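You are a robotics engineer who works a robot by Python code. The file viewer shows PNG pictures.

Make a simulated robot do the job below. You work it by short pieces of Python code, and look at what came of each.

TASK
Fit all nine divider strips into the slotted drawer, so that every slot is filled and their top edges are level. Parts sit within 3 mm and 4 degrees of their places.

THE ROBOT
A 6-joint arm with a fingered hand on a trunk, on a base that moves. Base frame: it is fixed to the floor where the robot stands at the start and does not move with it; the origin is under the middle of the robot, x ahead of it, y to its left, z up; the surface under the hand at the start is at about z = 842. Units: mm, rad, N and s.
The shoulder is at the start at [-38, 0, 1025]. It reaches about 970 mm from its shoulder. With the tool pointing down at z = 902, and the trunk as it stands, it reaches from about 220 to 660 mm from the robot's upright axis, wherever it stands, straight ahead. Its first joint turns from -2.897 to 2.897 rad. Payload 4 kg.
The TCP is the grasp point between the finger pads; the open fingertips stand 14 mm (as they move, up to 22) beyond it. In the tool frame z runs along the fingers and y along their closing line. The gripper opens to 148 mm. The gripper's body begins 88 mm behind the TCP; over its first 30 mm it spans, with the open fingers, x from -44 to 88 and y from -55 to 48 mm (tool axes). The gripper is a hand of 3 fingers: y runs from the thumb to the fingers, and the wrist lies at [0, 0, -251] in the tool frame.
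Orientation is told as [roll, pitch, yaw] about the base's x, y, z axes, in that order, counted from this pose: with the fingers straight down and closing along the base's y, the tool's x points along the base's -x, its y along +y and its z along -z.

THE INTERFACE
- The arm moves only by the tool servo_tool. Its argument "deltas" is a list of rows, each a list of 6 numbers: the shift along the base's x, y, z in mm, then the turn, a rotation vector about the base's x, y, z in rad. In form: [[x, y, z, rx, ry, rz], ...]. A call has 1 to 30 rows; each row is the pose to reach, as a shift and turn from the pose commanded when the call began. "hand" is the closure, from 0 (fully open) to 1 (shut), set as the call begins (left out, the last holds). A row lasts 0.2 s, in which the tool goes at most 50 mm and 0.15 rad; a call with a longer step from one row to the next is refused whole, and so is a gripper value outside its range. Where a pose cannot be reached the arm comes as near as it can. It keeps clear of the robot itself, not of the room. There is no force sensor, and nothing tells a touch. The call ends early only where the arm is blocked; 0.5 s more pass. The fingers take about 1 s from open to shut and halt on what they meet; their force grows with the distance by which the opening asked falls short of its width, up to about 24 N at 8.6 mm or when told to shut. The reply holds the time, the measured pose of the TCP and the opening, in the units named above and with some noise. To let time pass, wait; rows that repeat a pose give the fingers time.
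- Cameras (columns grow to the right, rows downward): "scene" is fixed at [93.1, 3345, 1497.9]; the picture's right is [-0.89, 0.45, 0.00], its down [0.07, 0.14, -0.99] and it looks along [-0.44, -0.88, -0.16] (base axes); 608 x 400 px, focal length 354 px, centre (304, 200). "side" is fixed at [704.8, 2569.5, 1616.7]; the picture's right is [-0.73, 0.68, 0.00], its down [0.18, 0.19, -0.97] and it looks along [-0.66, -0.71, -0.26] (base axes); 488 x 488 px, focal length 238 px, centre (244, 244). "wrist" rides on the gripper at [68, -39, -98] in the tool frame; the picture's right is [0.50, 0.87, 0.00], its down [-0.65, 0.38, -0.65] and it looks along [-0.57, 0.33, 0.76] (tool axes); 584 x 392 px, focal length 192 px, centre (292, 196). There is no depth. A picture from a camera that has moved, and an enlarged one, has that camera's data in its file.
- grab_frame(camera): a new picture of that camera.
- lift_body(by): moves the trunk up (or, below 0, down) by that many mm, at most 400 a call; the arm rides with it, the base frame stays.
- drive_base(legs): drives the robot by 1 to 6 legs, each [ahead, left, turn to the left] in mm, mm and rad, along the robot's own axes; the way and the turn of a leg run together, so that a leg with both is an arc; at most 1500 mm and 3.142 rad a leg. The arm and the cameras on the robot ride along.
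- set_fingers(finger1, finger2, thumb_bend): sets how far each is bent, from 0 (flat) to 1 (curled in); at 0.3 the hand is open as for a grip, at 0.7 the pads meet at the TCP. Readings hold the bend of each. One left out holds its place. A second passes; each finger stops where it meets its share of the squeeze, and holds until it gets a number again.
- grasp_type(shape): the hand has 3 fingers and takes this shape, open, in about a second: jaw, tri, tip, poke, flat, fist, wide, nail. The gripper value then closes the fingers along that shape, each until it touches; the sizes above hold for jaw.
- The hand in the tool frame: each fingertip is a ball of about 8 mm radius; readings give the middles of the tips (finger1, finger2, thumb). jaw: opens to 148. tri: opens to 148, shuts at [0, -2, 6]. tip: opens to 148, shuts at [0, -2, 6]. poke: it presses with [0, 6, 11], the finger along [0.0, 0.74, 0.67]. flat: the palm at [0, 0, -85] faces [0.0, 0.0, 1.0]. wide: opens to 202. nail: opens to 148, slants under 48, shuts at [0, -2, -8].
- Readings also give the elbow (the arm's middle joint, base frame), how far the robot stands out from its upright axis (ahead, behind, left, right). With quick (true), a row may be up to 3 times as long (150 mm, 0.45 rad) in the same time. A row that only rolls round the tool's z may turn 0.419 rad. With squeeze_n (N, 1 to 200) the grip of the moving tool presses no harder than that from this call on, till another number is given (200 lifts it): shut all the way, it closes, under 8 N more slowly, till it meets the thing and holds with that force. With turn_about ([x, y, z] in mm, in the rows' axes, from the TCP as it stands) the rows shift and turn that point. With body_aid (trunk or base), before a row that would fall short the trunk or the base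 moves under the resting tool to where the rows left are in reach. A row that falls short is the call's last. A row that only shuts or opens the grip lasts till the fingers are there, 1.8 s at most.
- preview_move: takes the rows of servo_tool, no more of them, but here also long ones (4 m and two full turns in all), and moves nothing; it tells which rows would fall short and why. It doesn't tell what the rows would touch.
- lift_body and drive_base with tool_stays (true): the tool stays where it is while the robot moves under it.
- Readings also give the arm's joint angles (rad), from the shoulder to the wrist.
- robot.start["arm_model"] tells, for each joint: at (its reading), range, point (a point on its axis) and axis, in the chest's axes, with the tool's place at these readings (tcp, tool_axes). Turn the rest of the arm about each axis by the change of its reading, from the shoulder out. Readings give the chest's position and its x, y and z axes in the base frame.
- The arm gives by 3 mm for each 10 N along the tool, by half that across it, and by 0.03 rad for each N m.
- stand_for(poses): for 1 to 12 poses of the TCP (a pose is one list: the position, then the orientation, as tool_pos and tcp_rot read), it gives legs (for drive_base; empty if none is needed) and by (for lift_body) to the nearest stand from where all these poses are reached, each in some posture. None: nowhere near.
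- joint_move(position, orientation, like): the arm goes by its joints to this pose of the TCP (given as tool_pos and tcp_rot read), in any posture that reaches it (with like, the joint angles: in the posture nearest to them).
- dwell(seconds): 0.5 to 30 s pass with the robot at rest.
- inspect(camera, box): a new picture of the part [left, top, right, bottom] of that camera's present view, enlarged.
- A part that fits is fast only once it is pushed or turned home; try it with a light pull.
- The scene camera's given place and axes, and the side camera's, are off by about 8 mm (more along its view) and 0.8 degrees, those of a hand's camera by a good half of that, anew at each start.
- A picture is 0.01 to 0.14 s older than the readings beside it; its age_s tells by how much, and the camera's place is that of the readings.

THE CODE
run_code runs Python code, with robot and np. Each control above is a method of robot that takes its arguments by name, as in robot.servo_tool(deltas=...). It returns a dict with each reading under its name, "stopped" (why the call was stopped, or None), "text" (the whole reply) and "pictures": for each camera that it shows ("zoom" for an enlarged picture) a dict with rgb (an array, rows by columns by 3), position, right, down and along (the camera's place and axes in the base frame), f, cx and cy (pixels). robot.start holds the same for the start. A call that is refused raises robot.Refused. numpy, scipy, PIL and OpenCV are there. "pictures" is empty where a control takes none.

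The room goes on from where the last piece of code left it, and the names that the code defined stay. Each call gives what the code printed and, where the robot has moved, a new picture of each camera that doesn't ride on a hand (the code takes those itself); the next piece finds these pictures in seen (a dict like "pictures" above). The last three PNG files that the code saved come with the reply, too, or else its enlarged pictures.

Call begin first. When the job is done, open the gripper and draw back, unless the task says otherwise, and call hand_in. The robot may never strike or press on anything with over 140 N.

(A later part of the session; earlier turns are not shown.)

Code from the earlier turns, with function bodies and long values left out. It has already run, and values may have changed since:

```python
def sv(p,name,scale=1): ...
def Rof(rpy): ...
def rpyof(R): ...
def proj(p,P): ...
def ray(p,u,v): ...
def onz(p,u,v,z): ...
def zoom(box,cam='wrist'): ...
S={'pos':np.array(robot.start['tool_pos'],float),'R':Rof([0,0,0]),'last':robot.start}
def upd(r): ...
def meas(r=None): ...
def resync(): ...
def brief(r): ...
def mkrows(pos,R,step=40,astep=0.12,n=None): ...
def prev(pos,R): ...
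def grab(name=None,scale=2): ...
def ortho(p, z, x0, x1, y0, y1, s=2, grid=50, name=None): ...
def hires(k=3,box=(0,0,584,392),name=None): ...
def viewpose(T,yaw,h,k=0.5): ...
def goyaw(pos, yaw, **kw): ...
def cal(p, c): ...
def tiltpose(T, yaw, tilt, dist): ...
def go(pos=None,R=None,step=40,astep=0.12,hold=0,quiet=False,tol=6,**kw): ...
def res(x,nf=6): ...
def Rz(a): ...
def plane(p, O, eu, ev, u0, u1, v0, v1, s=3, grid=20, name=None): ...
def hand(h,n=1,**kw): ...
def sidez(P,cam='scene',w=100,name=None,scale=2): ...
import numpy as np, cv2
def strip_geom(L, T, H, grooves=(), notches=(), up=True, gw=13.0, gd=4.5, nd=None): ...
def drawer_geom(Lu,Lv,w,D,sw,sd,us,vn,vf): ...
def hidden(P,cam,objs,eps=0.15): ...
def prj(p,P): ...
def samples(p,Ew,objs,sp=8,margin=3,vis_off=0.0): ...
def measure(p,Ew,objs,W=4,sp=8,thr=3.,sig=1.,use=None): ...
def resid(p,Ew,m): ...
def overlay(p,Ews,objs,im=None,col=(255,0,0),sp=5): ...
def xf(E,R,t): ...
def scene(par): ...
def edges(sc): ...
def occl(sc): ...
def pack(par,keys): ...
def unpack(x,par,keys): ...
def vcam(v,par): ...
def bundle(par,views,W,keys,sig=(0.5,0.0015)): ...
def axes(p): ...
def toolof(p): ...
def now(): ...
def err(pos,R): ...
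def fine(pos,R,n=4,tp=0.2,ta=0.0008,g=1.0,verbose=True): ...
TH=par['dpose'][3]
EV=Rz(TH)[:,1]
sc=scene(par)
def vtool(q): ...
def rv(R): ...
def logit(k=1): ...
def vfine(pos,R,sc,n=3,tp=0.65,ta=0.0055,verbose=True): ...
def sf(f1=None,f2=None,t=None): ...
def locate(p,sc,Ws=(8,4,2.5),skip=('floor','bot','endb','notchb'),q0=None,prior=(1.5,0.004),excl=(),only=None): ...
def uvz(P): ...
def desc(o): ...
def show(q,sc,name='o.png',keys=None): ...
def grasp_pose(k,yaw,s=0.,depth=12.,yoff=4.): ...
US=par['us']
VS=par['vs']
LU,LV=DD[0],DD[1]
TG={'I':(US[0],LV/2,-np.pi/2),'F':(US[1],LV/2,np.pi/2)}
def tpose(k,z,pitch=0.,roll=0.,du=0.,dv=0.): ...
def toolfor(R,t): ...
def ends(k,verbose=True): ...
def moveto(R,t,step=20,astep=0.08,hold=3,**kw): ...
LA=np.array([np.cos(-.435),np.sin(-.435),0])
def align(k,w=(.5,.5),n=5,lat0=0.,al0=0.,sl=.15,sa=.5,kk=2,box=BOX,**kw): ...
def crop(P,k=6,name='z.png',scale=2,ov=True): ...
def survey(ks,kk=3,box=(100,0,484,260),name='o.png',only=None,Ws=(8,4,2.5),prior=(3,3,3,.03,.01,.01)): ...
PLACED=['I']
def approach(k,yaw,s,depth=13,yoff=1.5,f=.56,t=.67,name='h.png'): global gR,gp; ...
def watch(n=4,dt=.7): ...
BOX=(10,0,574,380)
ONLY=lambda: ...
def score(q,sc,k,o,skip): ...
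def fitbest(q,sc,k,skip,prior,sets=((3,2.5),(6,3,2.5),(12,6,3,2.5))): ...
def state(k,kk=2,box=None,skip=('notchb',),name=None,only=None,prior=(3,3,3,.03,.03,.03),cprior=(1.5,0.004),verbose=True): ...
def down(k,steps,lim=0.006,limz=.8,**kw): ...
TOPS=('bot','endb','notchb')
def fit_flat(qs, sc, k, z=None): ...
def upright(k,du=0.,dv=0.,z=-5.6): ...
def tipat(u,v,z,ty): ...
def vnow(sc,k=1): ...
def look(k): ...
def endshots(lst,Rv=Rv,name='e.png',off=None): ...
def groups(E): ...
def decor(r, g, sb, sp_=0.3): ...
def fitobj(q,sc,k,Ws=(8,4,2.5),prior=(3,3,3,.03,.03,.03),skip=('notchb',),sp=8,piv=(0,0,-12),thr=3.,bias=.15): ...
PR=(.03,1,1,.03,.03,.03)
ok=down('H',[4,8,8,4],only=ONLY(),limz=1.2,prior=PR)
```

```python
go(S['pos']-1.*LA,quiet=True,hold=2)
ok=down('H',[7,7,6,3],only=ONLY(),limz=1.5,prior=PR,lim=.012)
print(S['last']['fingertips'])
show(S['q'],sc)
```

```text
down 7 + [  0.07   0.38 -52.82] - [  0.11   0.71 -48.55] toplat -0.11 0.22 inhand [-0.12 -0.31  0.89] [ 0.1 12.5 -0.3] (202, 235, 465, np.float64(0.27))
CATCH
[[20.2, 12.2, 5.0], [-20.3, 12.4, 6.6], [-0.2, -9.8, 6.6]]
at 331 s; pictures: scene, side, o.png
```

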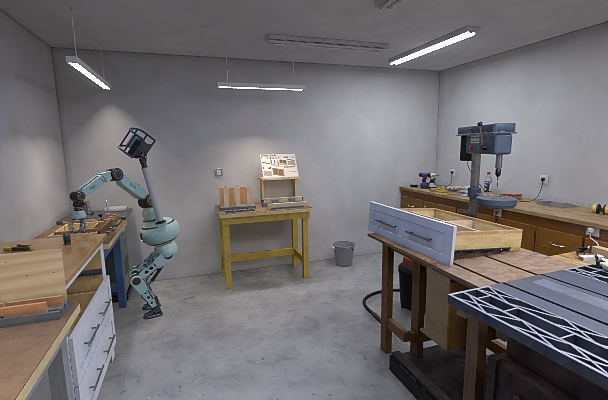

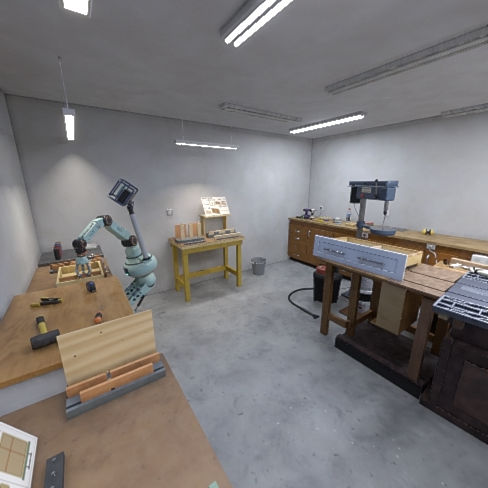

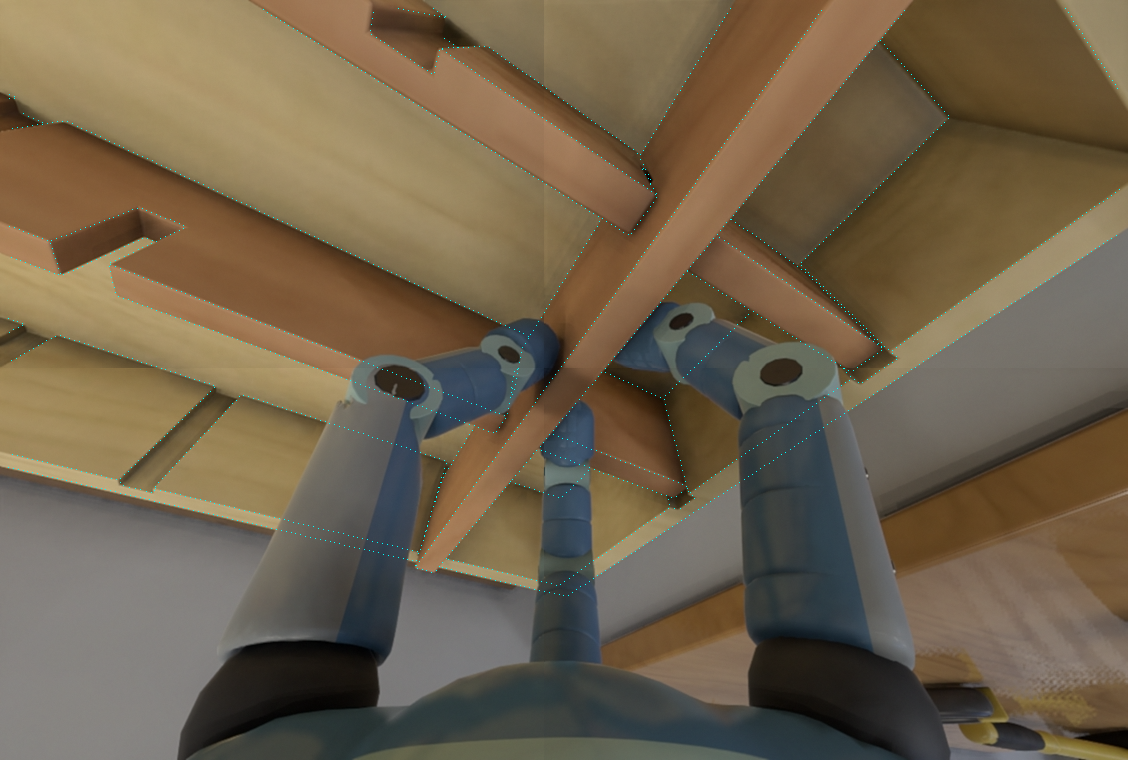

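```python
ok=down('H',[6,5,3,2],only=ONLY(),limz=2.5,prior=PR,lim=.03)
print(S['last']['fingertips'])
show(S['q'],sc)
```

```text
down 6 + [  0.11  -0.13 -59.15] - [  0.18   0.75 -52.82] toplat -0.23 0.65 inhand [-0.08  0.03 -0.01] [-6.4  6.5 -1.5] (197, 225, 459, np.float64(0.35))
down 5 + [  0.12  -0.38 -64.99] - [  0.17   0.1  -59.42] toplat -0.41 0.07 inhand [0.05 0.25 0.34] [-1.7 -2.2  1. ] (194, 225, 450, np.float64(0.33))
down 3 + [  0.7   0.3 -66. ] - [  0.71   1.06 -64.59] toplat -0.45 0.31 inhand [ 0.22 -0.43  2.01] [10.1 -9.2  0. ] (185, 215, 476, np.float64(0.28))
down 2 + [  0.23   0.52 -67.63] - [  0.23   0.8  -65.44] toplat 0.06 0.35 inhand [-0.04  0.38  0.45] [-7.3  5.6  0.9] (190, 218, 460, np.float64(0.22))
[[19.0, 13.0, 6.8], [-19.8, 12.6, 6.3], [-0.9, -11.1, 7.7]]
at 336 s; pictures: scene, side, o.png
```

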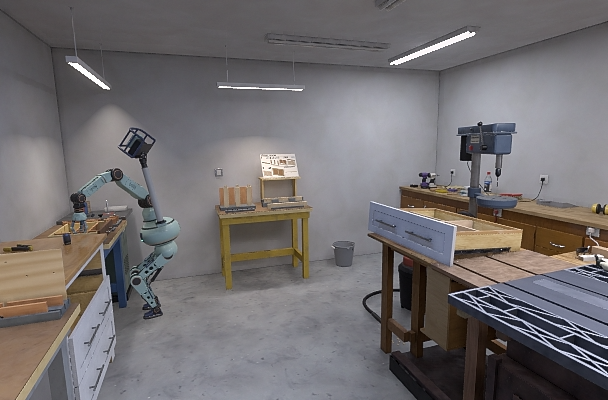

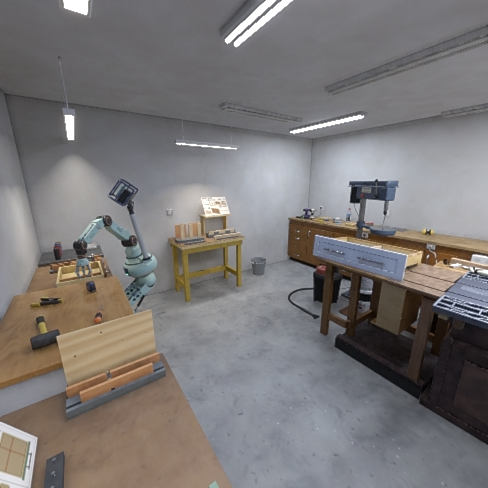

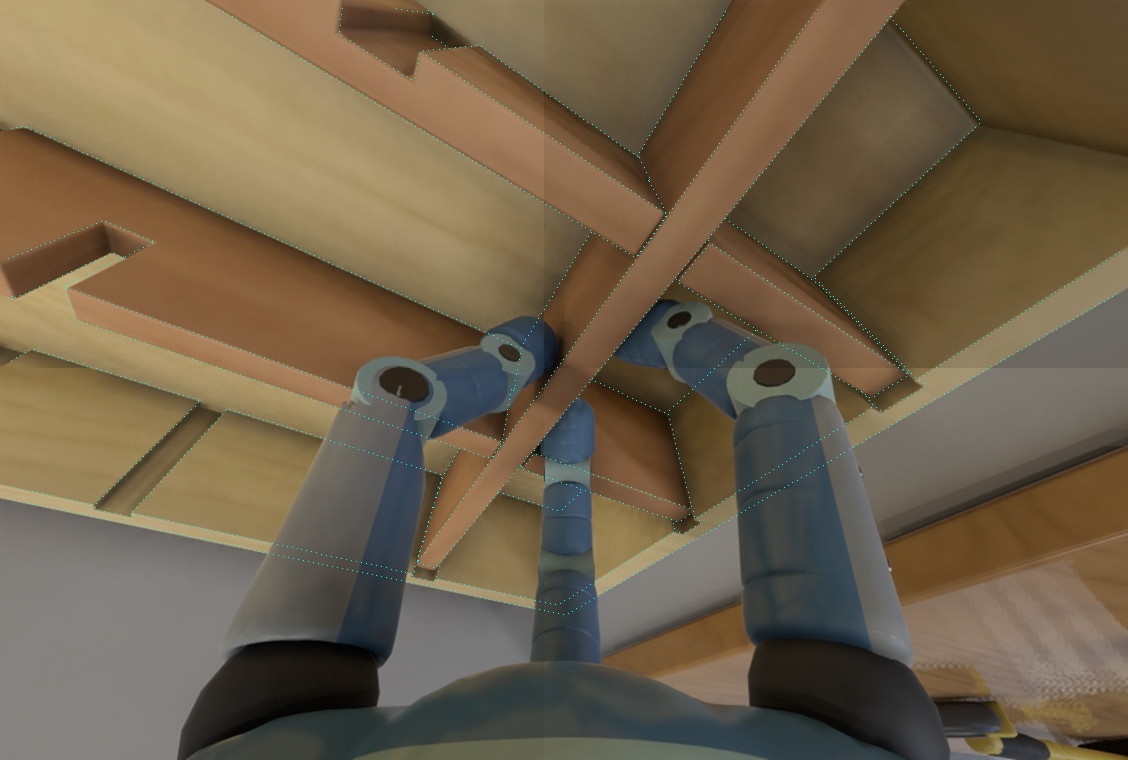

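```python
def release(k,f=.595,t=.67):
    sf(f,f,t); watch(1); S['held']=None
    go(S['pos']+[0,0,12],step=3,quiet=True); go(S['pos']+[0,0,45],step=12,quiet=True)
    hand(0.0,4); upright(k)
    if k not in PLACED: PLACED.append(k)
def survey2(ks,poses,name='o.png'):
    qs=[]
    for T,yaw,h in poses:
        pos,R=viewpose(T,yaw,h); go(pos,R,hold=3,quiet=True); p=hires(3,(100,0,484,260)); q,x,n,e=locate(p,sc,only=('dr',)); qs.append(q)
    for k in ks:
        o,n,e=fit_flat(qs,sc,k); print(k,desc(o),n,round(e,2),'rel',(uvz(o[1])-[TG[k][0],TG[k][1],0]).round(2))
        d=uvz(o[1])-[TG[k][0],TG[k][1],0]
        if abs(d[2]+5.8)<1.5: upright(k,d[0],d[1])
    show(qs[-1],sc,name); return qs
release('H')
qs=survey2('IFH',[([420,290,895],-0.2,250),([420,270,895],-1.7,250)])
```

```text
sf {'finger1': 0.595, 'finger2': 0.595, 'thumb_bend': 0.67} w 19.9 bend [0.62, 0.63, 0.67] tips [[18.0, 13.3, 6.4], [-17.4, 12.7, 6.0], [0.7, -16.8, 8.3]] None
    23.0 [0.6, 0.62, 0.68] [[23.1, 14.3, 5.1], [-19.3, 12.8, 5.1], [0.7, -16.8, 8.3]]
hand 0.0 w 147.3 bend [0.3, 0.3, 0.31] tips [[71.3, 41.1, 5.6], [-71.0, 41.2, 5.8], [0.2, -82.2, 6.1]] pos [442.3, 363.7, 941.5] [-0.001, -0.037, -0.145] None
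I uvz [ 68.05 199.67  -6.18] roll 7.1 pitch 0.1 yaw -1569.2 mrad [298, 219] 0.36 rel [-0.   -0.25 -6.18]
F uvz [161.96 199.99  -5.81] roll -10.4 pitch 2.6 yaw 1569.9 mrad [212, 243] 0.18 rel [ 0.1   0.06 -5.81]
H uvz [140.26 314.76  -6.22] roll 2.8 pitch 0.2 yaw -0.0 mrad [141, 172] 0.28 rel [-0.12  0.24 -6.22]
at 346 s; pictures: scene, side, o.png
```

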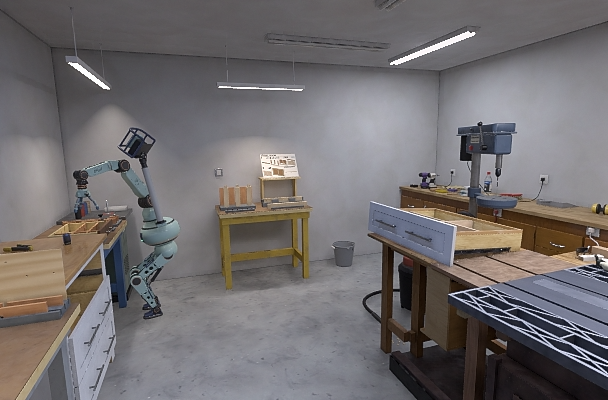

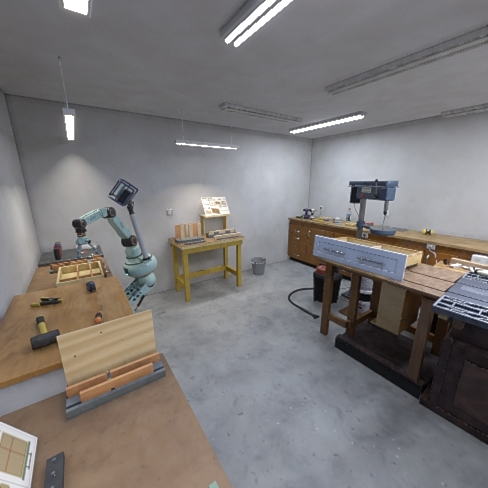

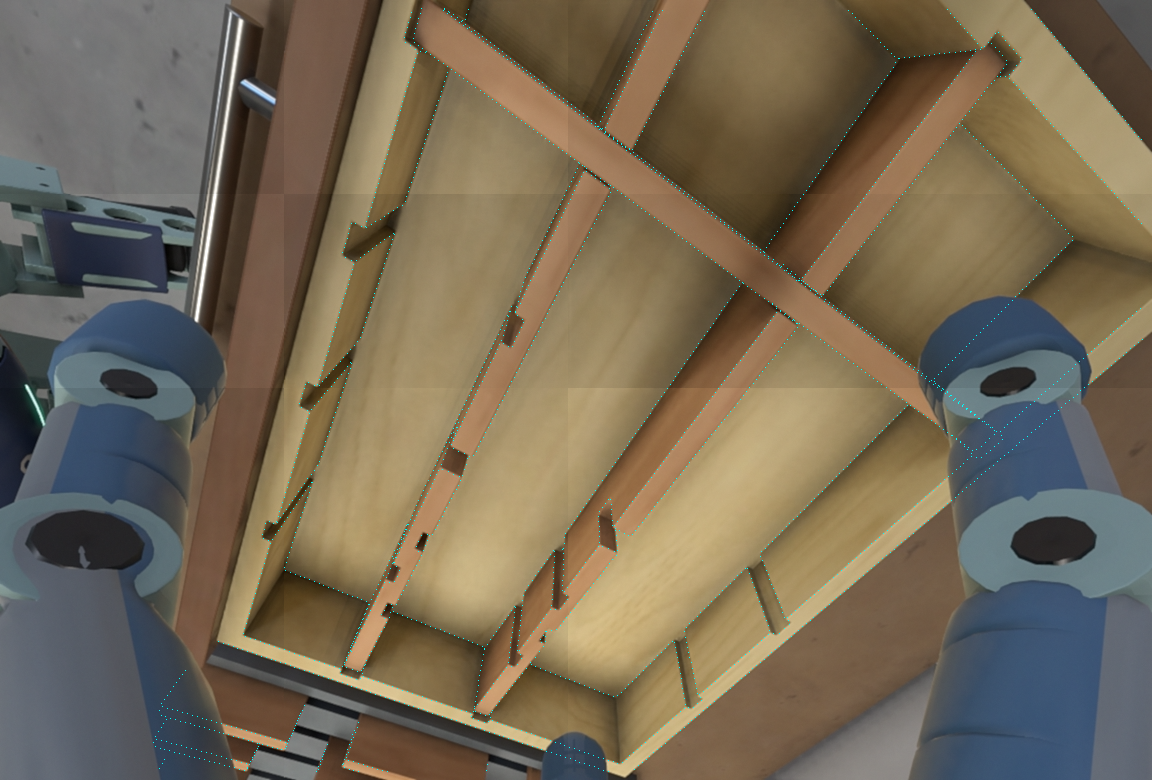

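```python
TG['E']=(LU/2+.05,VS[1],np.pi)
approach('E',TH-np.pi,s=22,depth=12,name='h.png')
sf(.60,.60,.69); sf(.62,.62,.705); watch(4)
state('E',skip=TOPS)
d=uvz(sc['E'][1])[1]+168.7; print('lean',d)
go(S['pos']-np.clip(d,-1.5,1.5)*EV,hold=1,quiet=True)
go(S['pos']+[0,0,8],step=2,hold=2,quiet=True); go(S['pos']+[0,0,30],step=4,hold=3); print(S['last']['fingertips'])
state('E',prior=(3,3,3,.05,.08,.03),name='o.png');
```

```text
sf {'finger1': 0.56, 'finger2': 0.56, 'thumb_bend': 0.67} w 38.8 bend [0.5, 0.51, 0.67] tips [[37.5, 22.1, 10.8], [-37.8, 21.0, 10.2], [-0.4, -16.5, 7.7]] None
before uvz [ 224.8  -168.71   -8.26] roll -5.3 pitch 0.0 yaw -0.0 mrad cam 242 0.22
now    uvz [ 224.31 -168.6    -8.29] roll 12.8 pitch -0.3 yaw 1.0 mrad 137 0.07
 vfine [-2.25  1.91 -0.32] [-2.  -6.1 -1. ] 136 0.12
 vfine [-0.54 -0.14 -0.35] [ 2.   2.8 -1.2] 136 0.1
 vfine [-0.37 -0.16 -0.68] [ 1.4  2.  -0.9] 121 0.11
 vfine [-1.54 -0.78 -1.64] [ 1.5  2.7 -0.8] 115 0.13
[[29.4, 17.7, 6.1], [-29.3, 16.8, 5.5], [0.2, -14.0, 5.5]]
sf {'finger1': 0.6, 'finger2': 0.6, 'thumb_bend': 0.69} w 17.2 bend [0.6, 0.61, 0.69] tips [[22.0, 12.9, 5.9], [-21.6, 12.4, 6.1], [-1.3, -10.0, 5.7]] None
sf {'finger1': 0.62, 'finger2': 0.62, 'thumb_bend': 0.705} w 14.8 bend [0.62, 0.62, 0.7] tips [[18.6, 13.4, 6.7], [-20.0, 13.2, 7.2], [0.0, -10.5, 7.9]] None
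    14.8 [0.62, 0.62, 0.7] [[18.6, 13.4, 6.7], [-19.2, 13.2, 6.5], [0.0, -10.5, 7.9]]
    14.8 [0.62, 0.62, 0.7] [[18.6, 13.4, 6.7], [-19.2, 13.2, 6.5], [0.0, -10.5, 7.9]]
    14.8 [0.62, 0.62, 0.7] [[18.6, 13.4, 6.7], [-19.2, 13.2, 6.5], [0.0, -10.5, 7.9]]
    14.8 [0.62, 0.62, 0.7] [[18.6, 13.4, 6.7], [-19.2, 13.2, 6.5], [0.0, -10.5, 7.9]]
E uvz [ 223.77 -166.82   -8.23] roll -21.7 pitch -1.4 yaw 1.2 mrad | n 165 197 0.09 cam n 105 0.19
   in hand [-23.86   0.79  -4.35] change [-0.47 -0.06 -0.12] [-36.1  -1.   -0.6]
lean 1.8789992031775284
t 365.6 pos [501.7, -130.6, 919.4] rot [0.002, 0.004, 3.005] w 14.3 stop None
[[19.2, 11.5, 6.7], [-19.1, 12.3, 6.5], [0.0, -10.5, 7.9]]
E uvz [ 224.9  -169.07   28.67] roll -31.2 pitch -0.1 yaw 1.5 mrad | n 218 249 0.11 cam n 211 0.22
   in hand [-22.68   0.49  -4.65] change [1.16 0.18 0.31] [-9.4  1.3 -0.9]
at 366 s; pictures: scene, side, h.png, o.png
```

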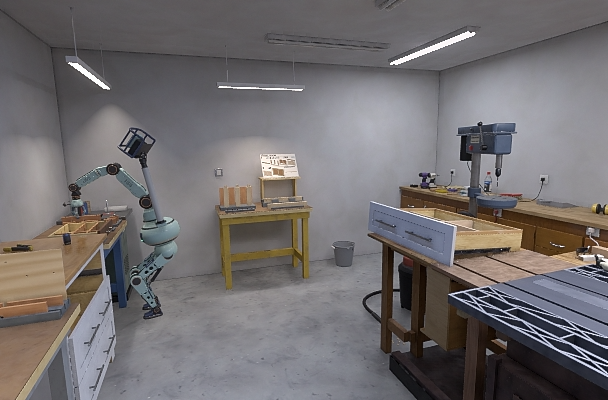

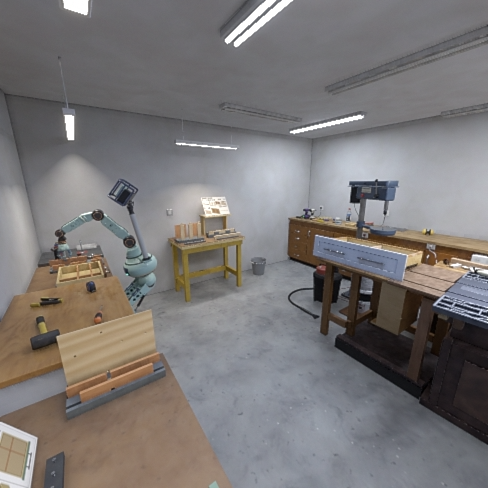

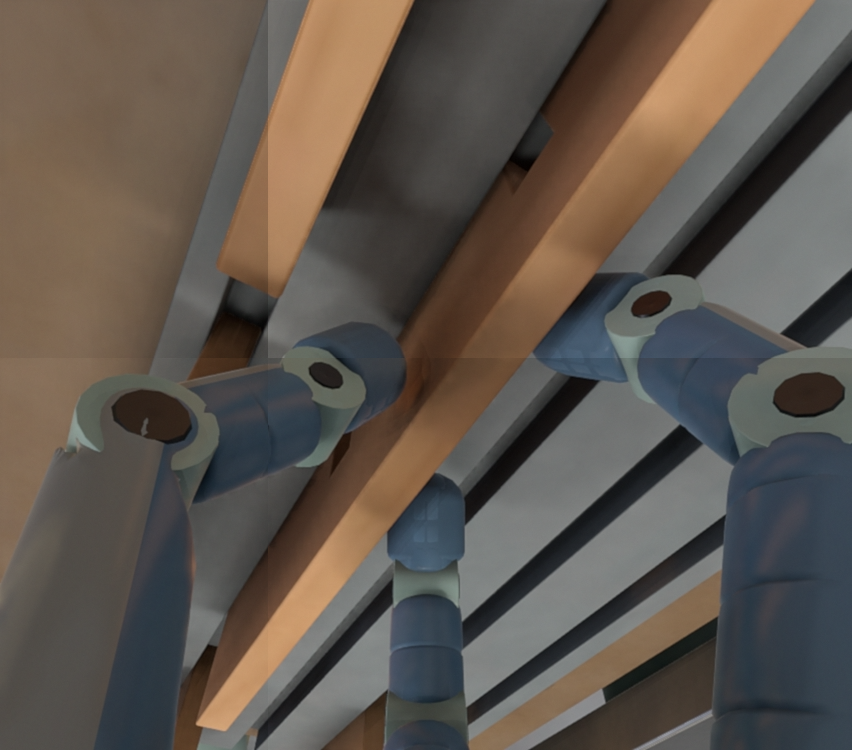

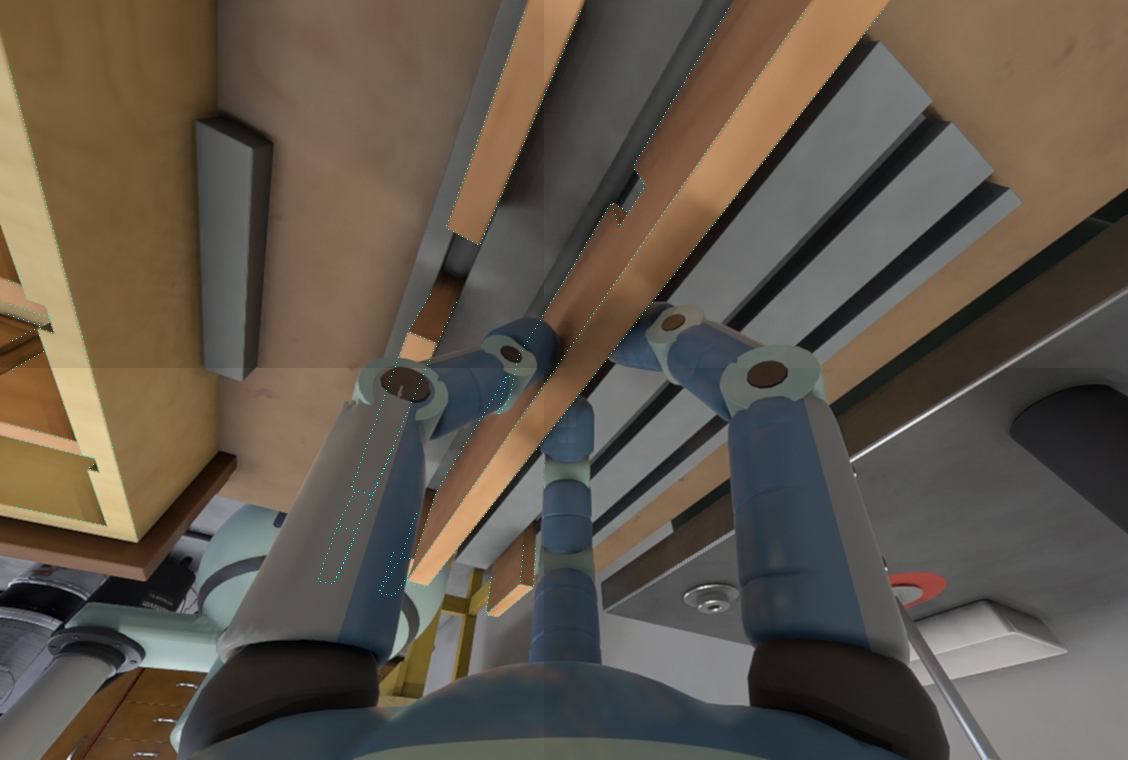

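```python
go(S['pos']+[0,0,90],step=12,quiet=True)
go([440,60,S['pos'][2]],Rof([0,0,-1.7]),step=20,astep=.07,quiet=True)
R,t=tpose('E',115,pitch=-.003); tp,tR=toolfor(R,t); print(tp,rpyof(tR))
go(tp,tR,step=20,astep=.07,hold=3)
state('E',only=ONLY()); ends('E')
moveto(*tpose('E',75,pitch=-.003),step=8)
state('E',only=ONLY(),name='o.png'); ends('E');
```

```text
[ 420.55391516  226.05511069 1006.33682475] [-0.03019957  0.00598791 -0.13728404]
t 377.8 pos [421.4, 225.1, 1006.6] rot [-0.031, 0.004, -0.136] w 13.8 stop None
E uvz [141.58 173.47 113.72] roll -6.9 pitch -3.1 yaw -3134.2 mrad | n 214 222 0.23 cam n 494 0.23
   in hand [-22.66   0.99  -2.6 ] change [ 0.09 -0.55 -2.06] [-8.9 -5.   5.9]
   end + bottom (along,lat,z) [-1.41  2.06 54.43] top [ -1.6    2.47 114.17]
   end - bottom (along,lat,z) [-1.4  -0.06 53.52] top [ -1.59   0.35 113.27]
E uvz [139.94 175.2   76.17] roll 2.1 pitch -7.7 yaw 3139.9 mrad | n 217 235 0.19 cam n 610 0.27
   in hand [-22.74   1.04  -2.62] change [-0.07 -0.04  0.01] [ 0.4 -0.4  0.2]
   end + bottom (along,lat,z) [ 0.5  -0.44 17.52] top [ 0.04 -0.56 77.27]
   end - bottom (along,lat,z) [ 0.51  0.05 15.32] top [ 0.05 -0.08 75.07]
at 380 s; pictures: scene, side, o.png
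```

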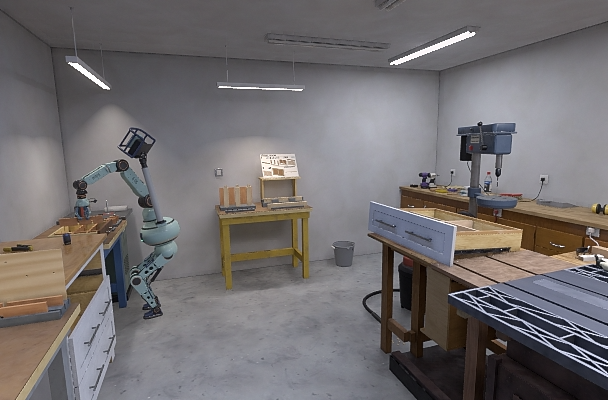

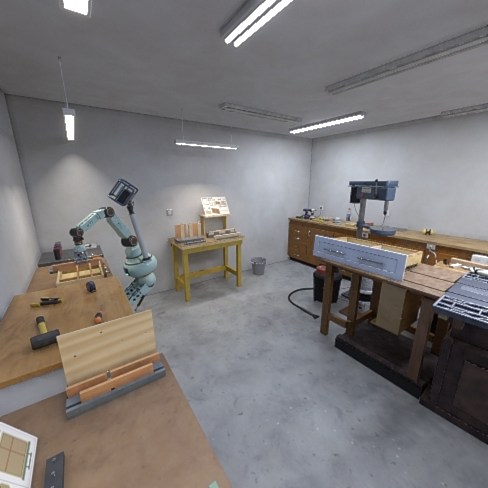

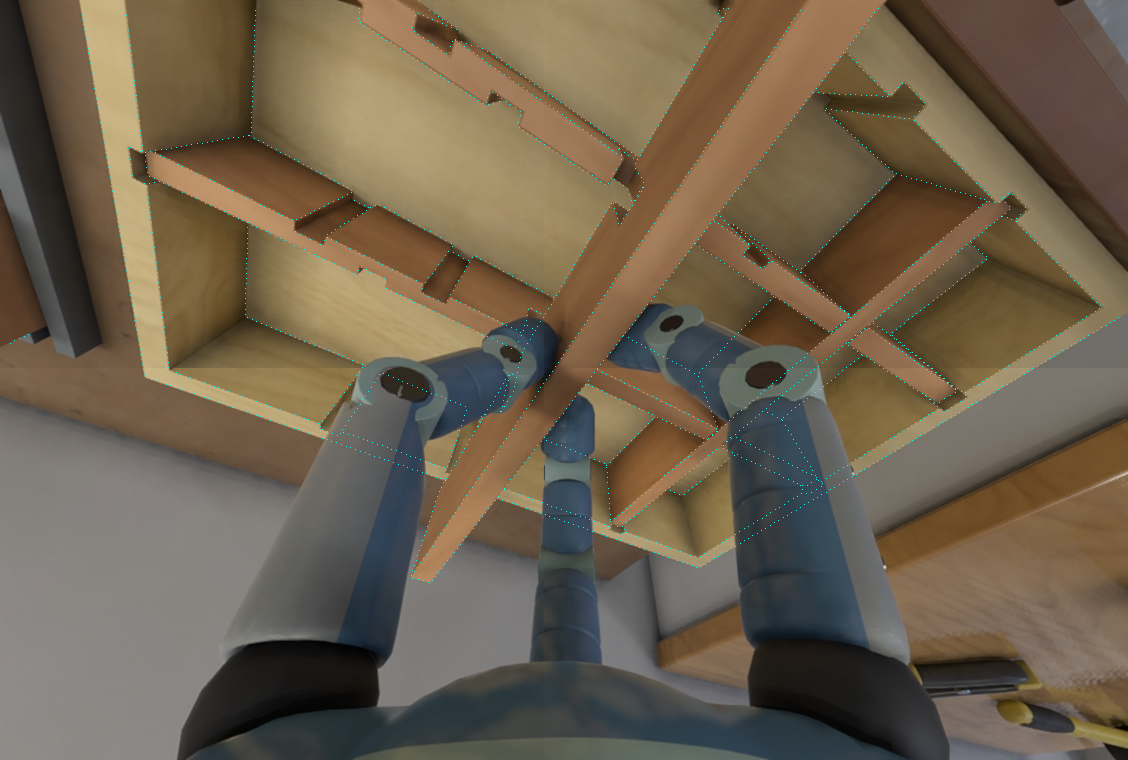

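```python
go(S['pos']-[0,0,12],step=4,hold=3,quiet=True)
align('E',only=ONLY(),box=BOX,sl=.15,sa=.35)
ok=down('E',[2,3,3],only=ONLY(),limz=1.2)
show(S['q'],sc); print(S['last']['fingertips'])
```

```text
align + [1.   0.49 5.51] - [1.01 0.93 3.14] step (1, 1)
  align + [-0.68 -1.13  4.79] - [-0.67 -0.7   2.29] step (0, -1)
  align + [-0.31 -0.14  5.15] - [-0.3   0.27  2.56] step (0, 0)
down 2 + [-0.3  -0.14  3.2 ] - [-0.28  0.19  0.36] toplat -0.17 0.16 inhand [-0.04 -0.04 -0.08] [-0.6 -0.8  0.3] (217, 227, 644, np.float64(0.29))
down 3 + [-0.27 -0.18  1.09] - [-0.25  0.08 -1.93] toplat -0.2 0.07 inhand [ 0.02 -0.04 -0.13] [-0.3 -0.6  0.2] (215, 228, 655, np.float64(0.3))
down 3 + [-0.46 -0.39 -2.46] - [-0.44 -0.1  -5.48] toplat -0.4 -0.11 inhand [ 0.02 -0.   -0.02] [ 0.  -0.  -0.1] (217, 227, 665, np.float64(0.29))
[[18.1, 12.0, 6.6], [-17.5, 12.1, 6.1], [0.0, -10.5, 7.9]]
at 386 s; pictures: scene, side, o.png
```

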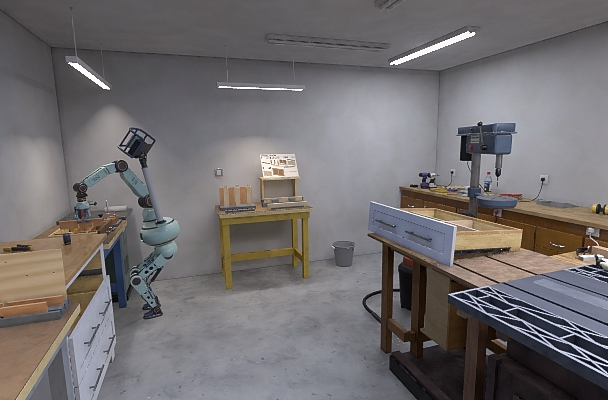

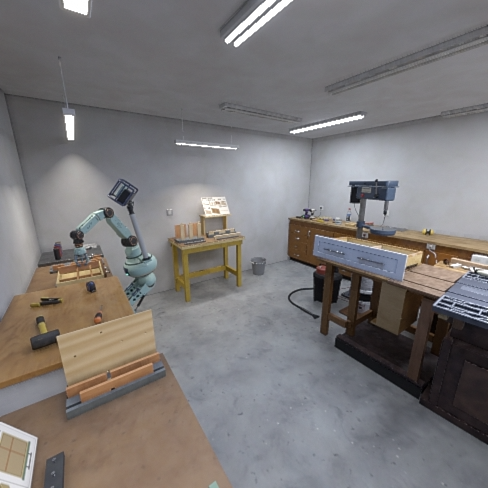

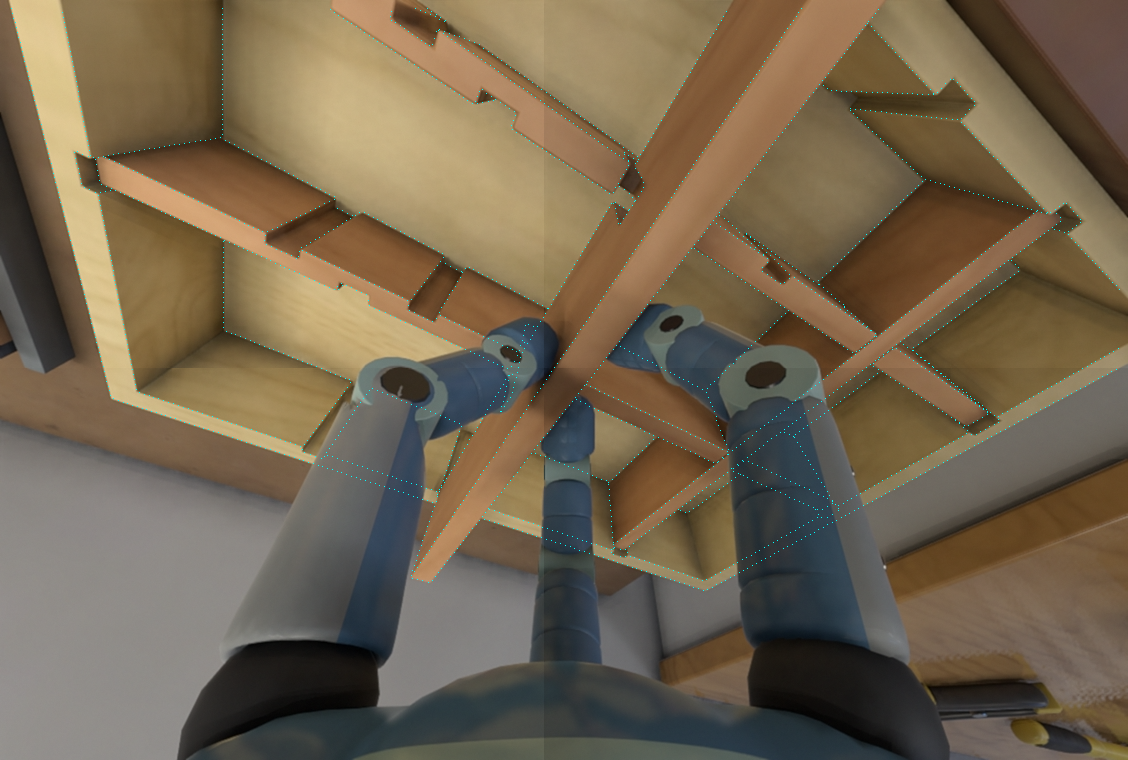

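```python
ok=down('E',[6,10,10],only=ONLY(),limz=1.2,prior=PR)
if ok:
    align('E',only=ONLY(),box=BOX,sl=.3,sa=.3,al0=-.3,lat0=0.,n=2,prior=PR)
    ok=down('E',[3,3,3,3],only=ONLY(),limz=1.2,prior=PR,lim=.008)
show(S['q'],sc); print(S['last']['fingertips'])
```

```text
down 6 + [-0.35 -0.66 -8.25] - [ -0.33  -0.37 -11.38] toplat -0.68 -0.39 inhand [-0.   -0.02  0.01] [ 0.3 -0.1 -0.1] (215, 217, 681, np.float64(0.31))
down 10 + [ -0.22  -0.59 -17.91] - [ -0.2   -0.43 -21.49] toplat -0.58 -0.41 inhand [-0.02 -0.09 -0.27] [-0.5 -1.5  0.5] (215, 216, 690, np.float64(0.32))
down 10 + [ -0.05  -0.13 -27.07] - [ -0.01   0.15 -31.43] toplat 0.05 0.33 inhand [-0.03 -0.11 -0.09] [-3.  -2.3 -0.3] (213, 205, 693, np.float64(0.35))
  align + [ -0.06  -0.14 -27.14] - [ -0.03   0.16 -31.43] step (0, 0)
down 3 + [ -0.28  -0.27 -30.21] - [ -0.25  -0.22 -34.6 ] toplat -0.11 -0.06 inhand [-0.    0.03  0.03] [-0.1 -0.3  0.9] (215, 209, 699, np.float64(0.35))
down 3 + [ -0.38  -0.32 -33.4 ] - [ -0.35  -0.27 -37.83] toplat -0.2 -0.16 inhand [0.   0.03 0.03] [0.6 0.1 0. ] (207, 213, 696, np.float64(0.36))
down 3 + [ -0.33  -0.34 -35.77] - [ -0.3   -0.28 -40.18] toplat -0.23 -0.16 inhand [ 0.   -0.   -0.02] [-0.1  0.2 -0. ] (205, 211, 691, np.float64(0.37))
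down 3 + [  0.45  -0.82 -39.82] - [  0.49  -1.09 -44.5 ] toplat -0.6 -0.87 inhand [-0.01  0.34  0.85] [-1.7 -1.2  1.2] (210, 236, 694, np.float64(0.38))
[[18.1, 12.0, 6.6], [-17.5, 12.1, 6.1], [0.0, -10.5, 7.9]]
at 395 s; pictures: scene, side, o.png
```

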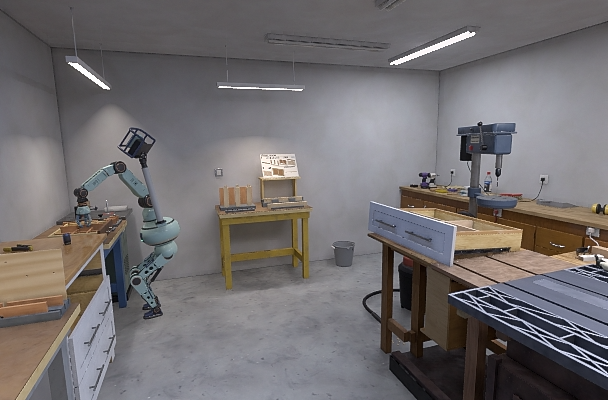

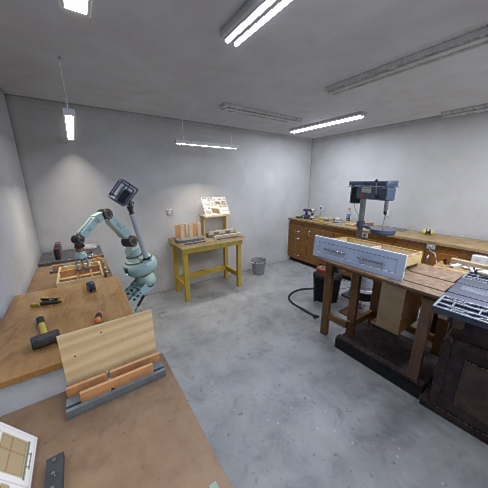

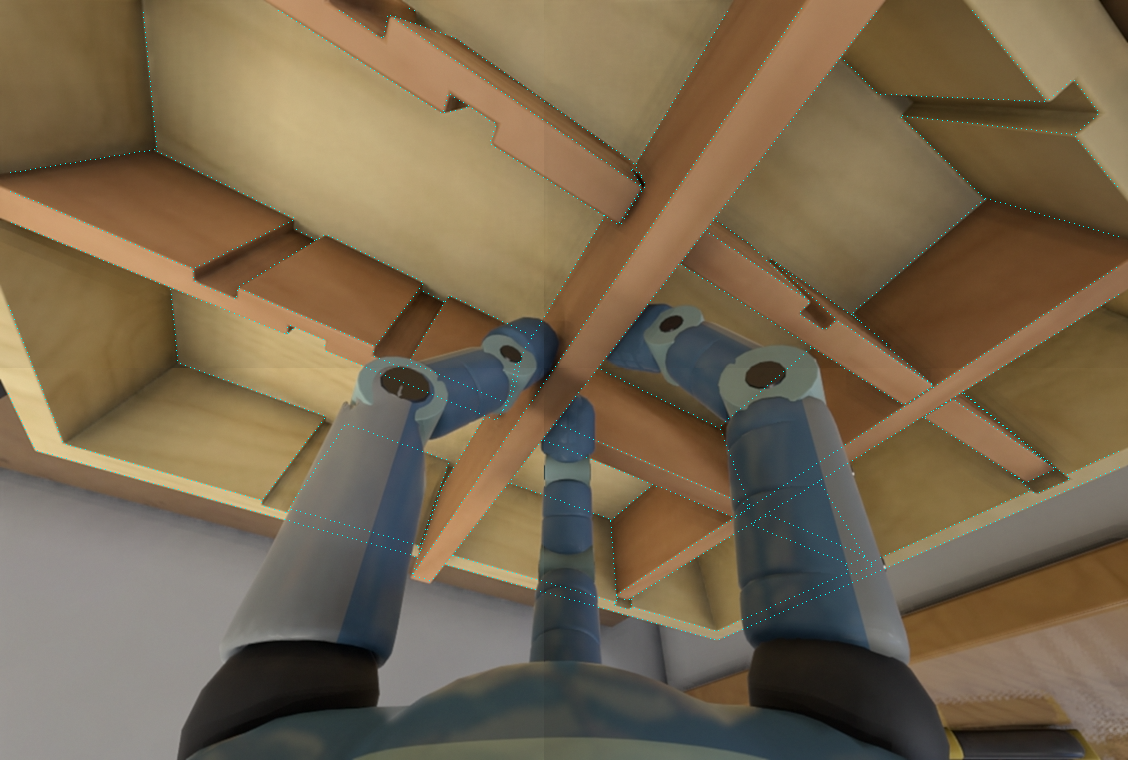

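```python
ok=down('E',[8,8,5,3],only=ONLY(),limz=2.5,prior=PR,lim=.02)
show(S['q'],sc); print(S['last']['fingertips'])
```

```text
down 8 + [  0.43  -1.03 -47.52] - [  0.49  -0.92 -53.42] toplat -0.86 -0.75 inhand [-0.05 -0.03  0.16] [ 0.5 -3.9 -0.6] (208, 232, 698, np.float64(0.35))
down 8 + [  0.14  -0.84 -56.57] - [  0.19  -0.97 -62.02] toplat -0.63 -0.76 inhand [0.01 0.15 0.34] [-0.6  1.   1. ] (201, 226, 693, np.float64(0.38))
down 5 + [ -0.15  -0.55 -60.28] - [ -0.09  -0.81 -66.48] toplat -0.34 -0.6 inhand [-0.01 -0.07 -0.08] [ 1.4 -0.9 -1.1] (190, 218, 632, np.float64(0.5))
down 3 + [  0.83  -0.42 -64.49] - [  0.84  -0.23 -67.13] toplat -1.09 -0.9 inhand [ 0.1   1.04 -0.26] [14.9  7.7 -2.8] (206, 213, 686, np.float64(0.37))
[[21.4, 13.0, 5.3], [-18.8, 13.1, 5.9], [0.0, -10.5, 7.9]]
at 400 s; pictures: scene, side, o.png
```

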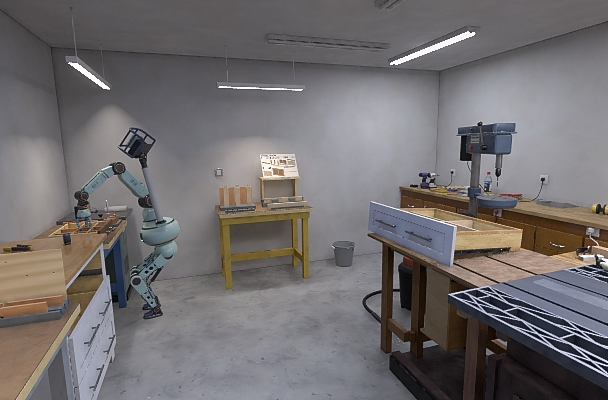

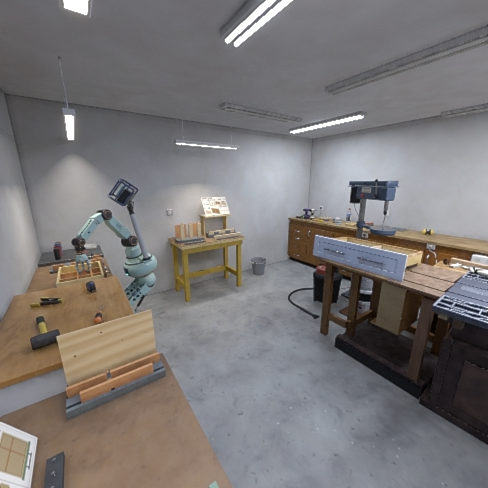

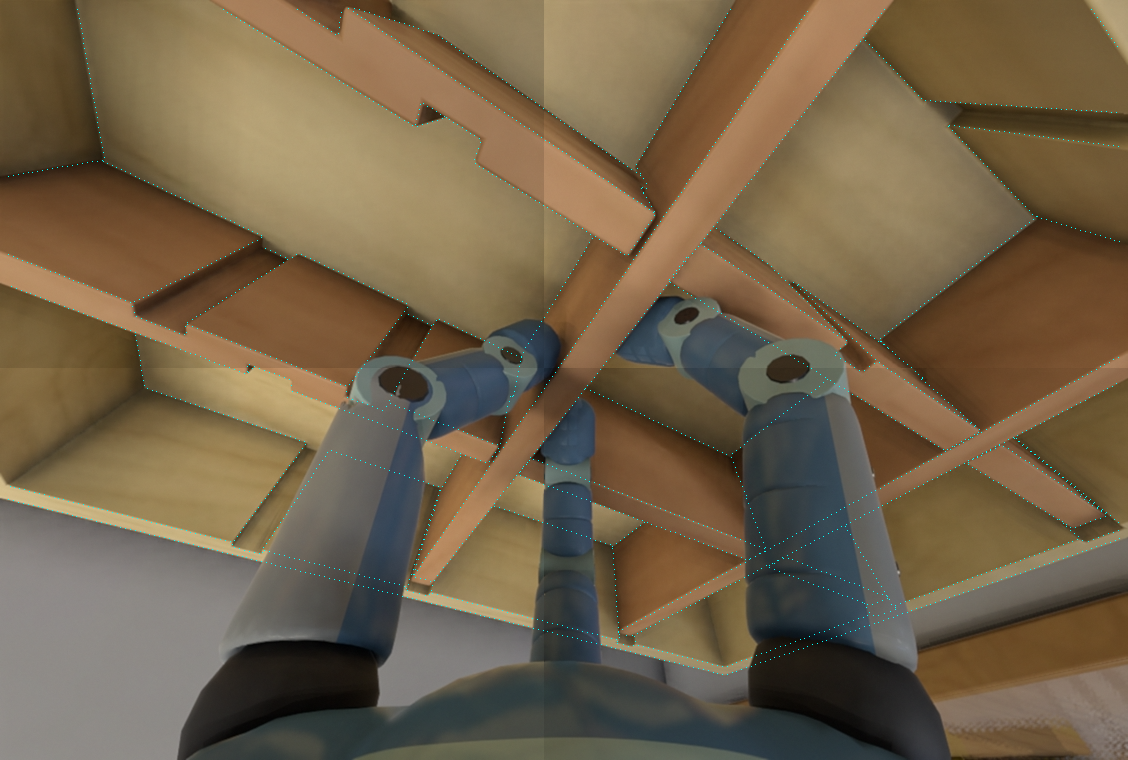

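```python
release('E')
qs=survey2('IFHE',[([400,170,895],-0.2,240),([420,150,895],-1.7,240)])
```

```text
sf {'finger1': 0.595, 'finger2': 0.595, 'thumb_bend': 0.67} w 22.9 bend [0.59, 0.6, 0.66] tips [[24.3, 13.3, 5.0], [-22.1, 14.3, 6.3], [-0.5, -14.5, 5.9]] None
    22.9 [0.59, 0.61, 0.66] [[24.3, 13.3, 5.0], [-21.5, 16.1, 2.8], [-0.5, -14.5, 5.9]]
hand 0.0 w 147.2 bend [0.3, 0.3, 0.3] tips [[71.3, 40.4, 6.2], [-71.1, 41.5, 6.4], [0.5, -82.5, 6.2]] pos [420.0, 226.7, 943.3] [-0.04, 0.005, -0.144] None
I uvz [ 67.94 199.83  -5.95] roll 5.0 pitch -1.1 yaw -1570.9 mrad [211, 161] 0.33 rel [-0.11 -0.1  -5.95]
F uvz [161.94 199.9   -5.77] roll -15.0 pitch 1.9 yaw 1569.6 mrad [203, 216] 0.12 rel [ 0.08 -0.03 -5.77]
H uvz [139.63 314.78  -5.92] roll 3.0 pitch 0.7 yaw -0.8 mrad [89] 0.09 rel [-0.75  0.26 -5.92]
E uvz [140.24 174.28  -5.73] roll 7.8 pitch -0.6 yaw 3141.1 mrad [148, 220] 0.32 rel [ 0.25 -0.6  -5.73]
at 411 s; pictures: scene, side, o.png
```

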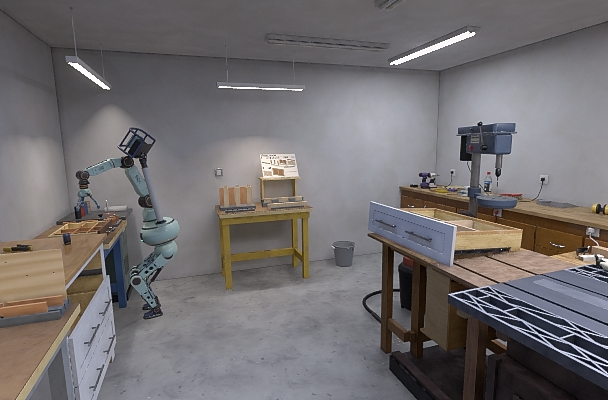

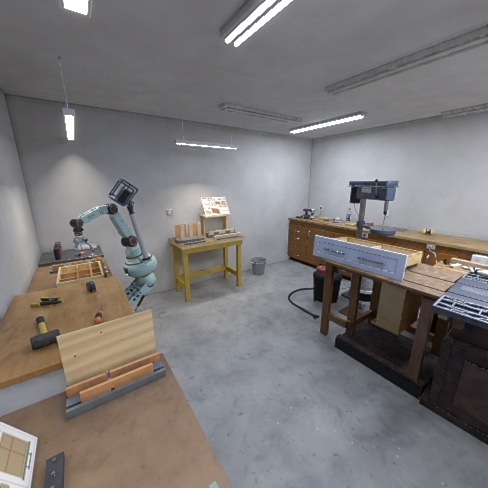

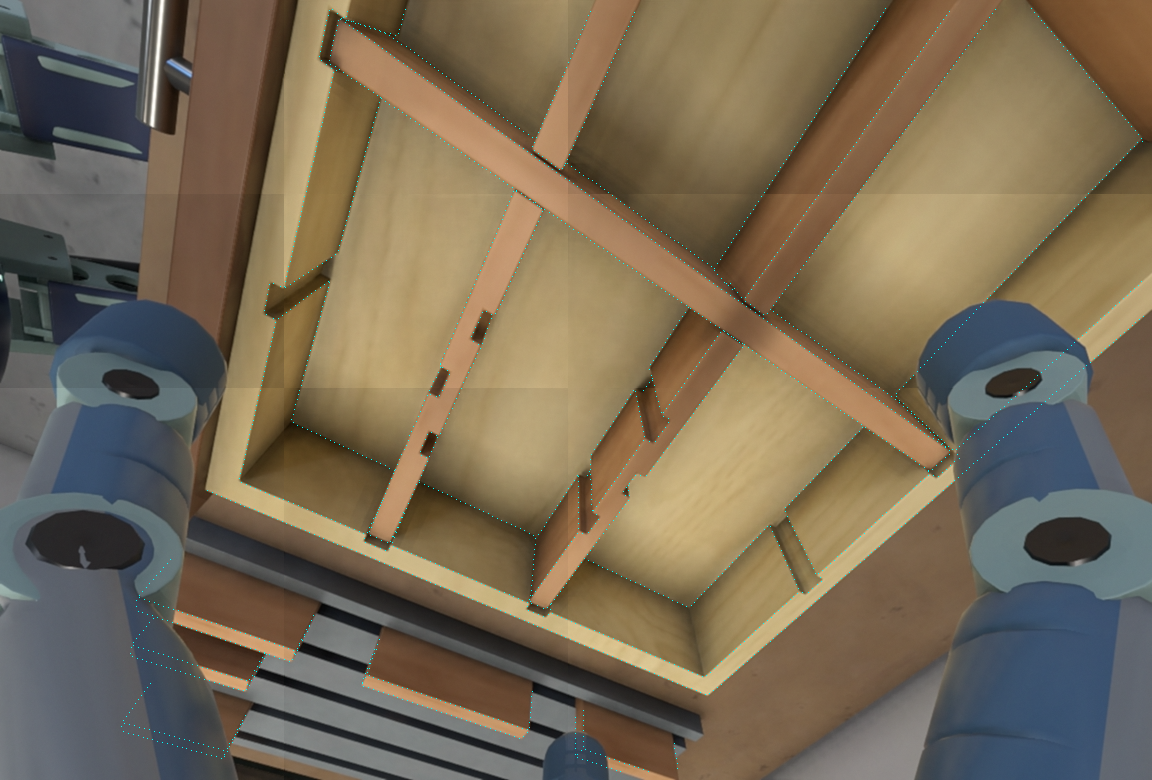

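```python
TG['B']=((US[1]+1.1+LU+4.95)/2,VS[0],0.)
TG['A']=((US[0]+US[1])/2,LV/2-140,0.); TG['C']=((US[0]+US[1])/2,LV/2-80,0.)
TG['D']=((US[0]-1.1-4.95)/2,VS[0],0.); TG['G']=((US[0]-1.1-4.95)/2,VS[2],0.)
def pick(k,yaw=None,depth=12,s=0.):
    yaw=TH if yaw is None else yaw
    approach(k,yaw,s=s,depth=depth,name=None); v0=uvz(sc[k][1])[1]
    sf(.60,.60,.69); sf(.62,.62,.705); watch(3)
    state(k,skip=TOPS)
    d=uvz(sc[k][1])[1]-v0; print('lean',round(d,2))
    go(S['pos']-np.clip(d,-1.5,1.5)*EV,hold=1,quiet=True)
    go(S['pos']+[0,0,8],step=2,hold=2,quiet=True); go(S['pos']+[0,0,30],step=4,hold=3); print(S['last']['fingertips'])
    state(k,prior=(3,3,3,.05,.08,.03),name='o.png')
pick('B')
```

```text
sf {'finger1': 0.56, 'finger2': 0.56, 'thumb_bend': 0.67} w 32.9 bend [0.53, 0.53, 0.67] tips [[35.0, 19.6, 8.6], [-34.3, 20.5, 9.8], [0.1, -13.7, 6.4]] None
before uvz [ 154.91 -122.7    -8.26] roll -10.7 pitch 0.0 yaw 0.7 mrad cam 409 0.23
now    uvz [ 155.03 -122.8    -8.26] roll 3.4 pitch 0.3 yaw 1.3 mrad 68 0.17
 vfine [-1.3   1.56 -1.47] [1.4 5.9 0.9] 213 0.25
 vfine [ 0.05 -0.05 -0.48] [-2.5 -1.6  1.4] 214 0.24
 vfine [-0.72 -0.51 -0.6 ] [-2.4 -2.   0.2] 212 0.27
 vfine [-0.4   0.27 -0.05] [-2.8 -2.3  0.5] 203 0.27
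[[31.2, 17.2, 7.3], [-30.0, 17.4, 6.2], [0.1, -13.7, 6.4]]
sf {'finger1': 0.6, 'finger2': 0.6, 'thumb_bend': 0.69} w 17.5 bend [0.6, 0.61, 0.68] tips [[22.1, 13.5, 5.8], [-21.9, 13.2, 5.6], [0.5, -10.8, 7.1]] None
sf {'finger1': 0.62, 'finger2': 0.62, 'thumb_bend': 0.705} w 14.1 bend [0.62, 0.62, 0.7] tips [[18.3, 11.9, 6.7], [-18.7, 12.4, 6.6], [0.4, -9.5, 7.4]] None
    14.1 [0.62, 0.62, 0.7] [[18.3, 11.9, 6.7], [-18.7, 12.4, 6.6], [0.4, -9.5, 7.4]]
    14.1 [0.62, 0.62, 0.7] [[18.3, 11.9, 6.7], [-18.7, 12.4, 6.6], [0.4, -9.5, 7.4]]
    14.1 [0.62, 0.62, 0.7] [[18.3, 11.9, 6.7], [-18.7, 12.4, 6.6], [0.4, -9.5, 7.4]]
B uvz [ 154.98 -123.84   -8.08] roll 22.2 pitch -1.5 yaw 1.4 mrad | n 88 90 0.16 cam n 380 0.33
   in hand [ 0.5   0.7  -5.26] change [ 0.04 -0.75  0.2 ] [18.  -1.8  0.6]
lean -1.04
t 429.4 pos [418.2, -72.7, 919.8] rot [0.002, 0.004, -0.136] w 13.9 stop None
[[18.3, 11.9, 6.7], [-18.1, 11.6, 6.2], [0.4, -9.5, 7.4]]
B uvz [ 154.49 -122.68   28.57] roll 33.3 pitch -6.9 yaw 3.1 mrad | n 120 111 0.24 cam n 445 0.24
   in hand [ 0.61  0.44 -5.03] change [-0.06 -0.14 -0.22] [10.7 -4.6  2.7]
at 429 s; pictures: scene, side, o.png
```

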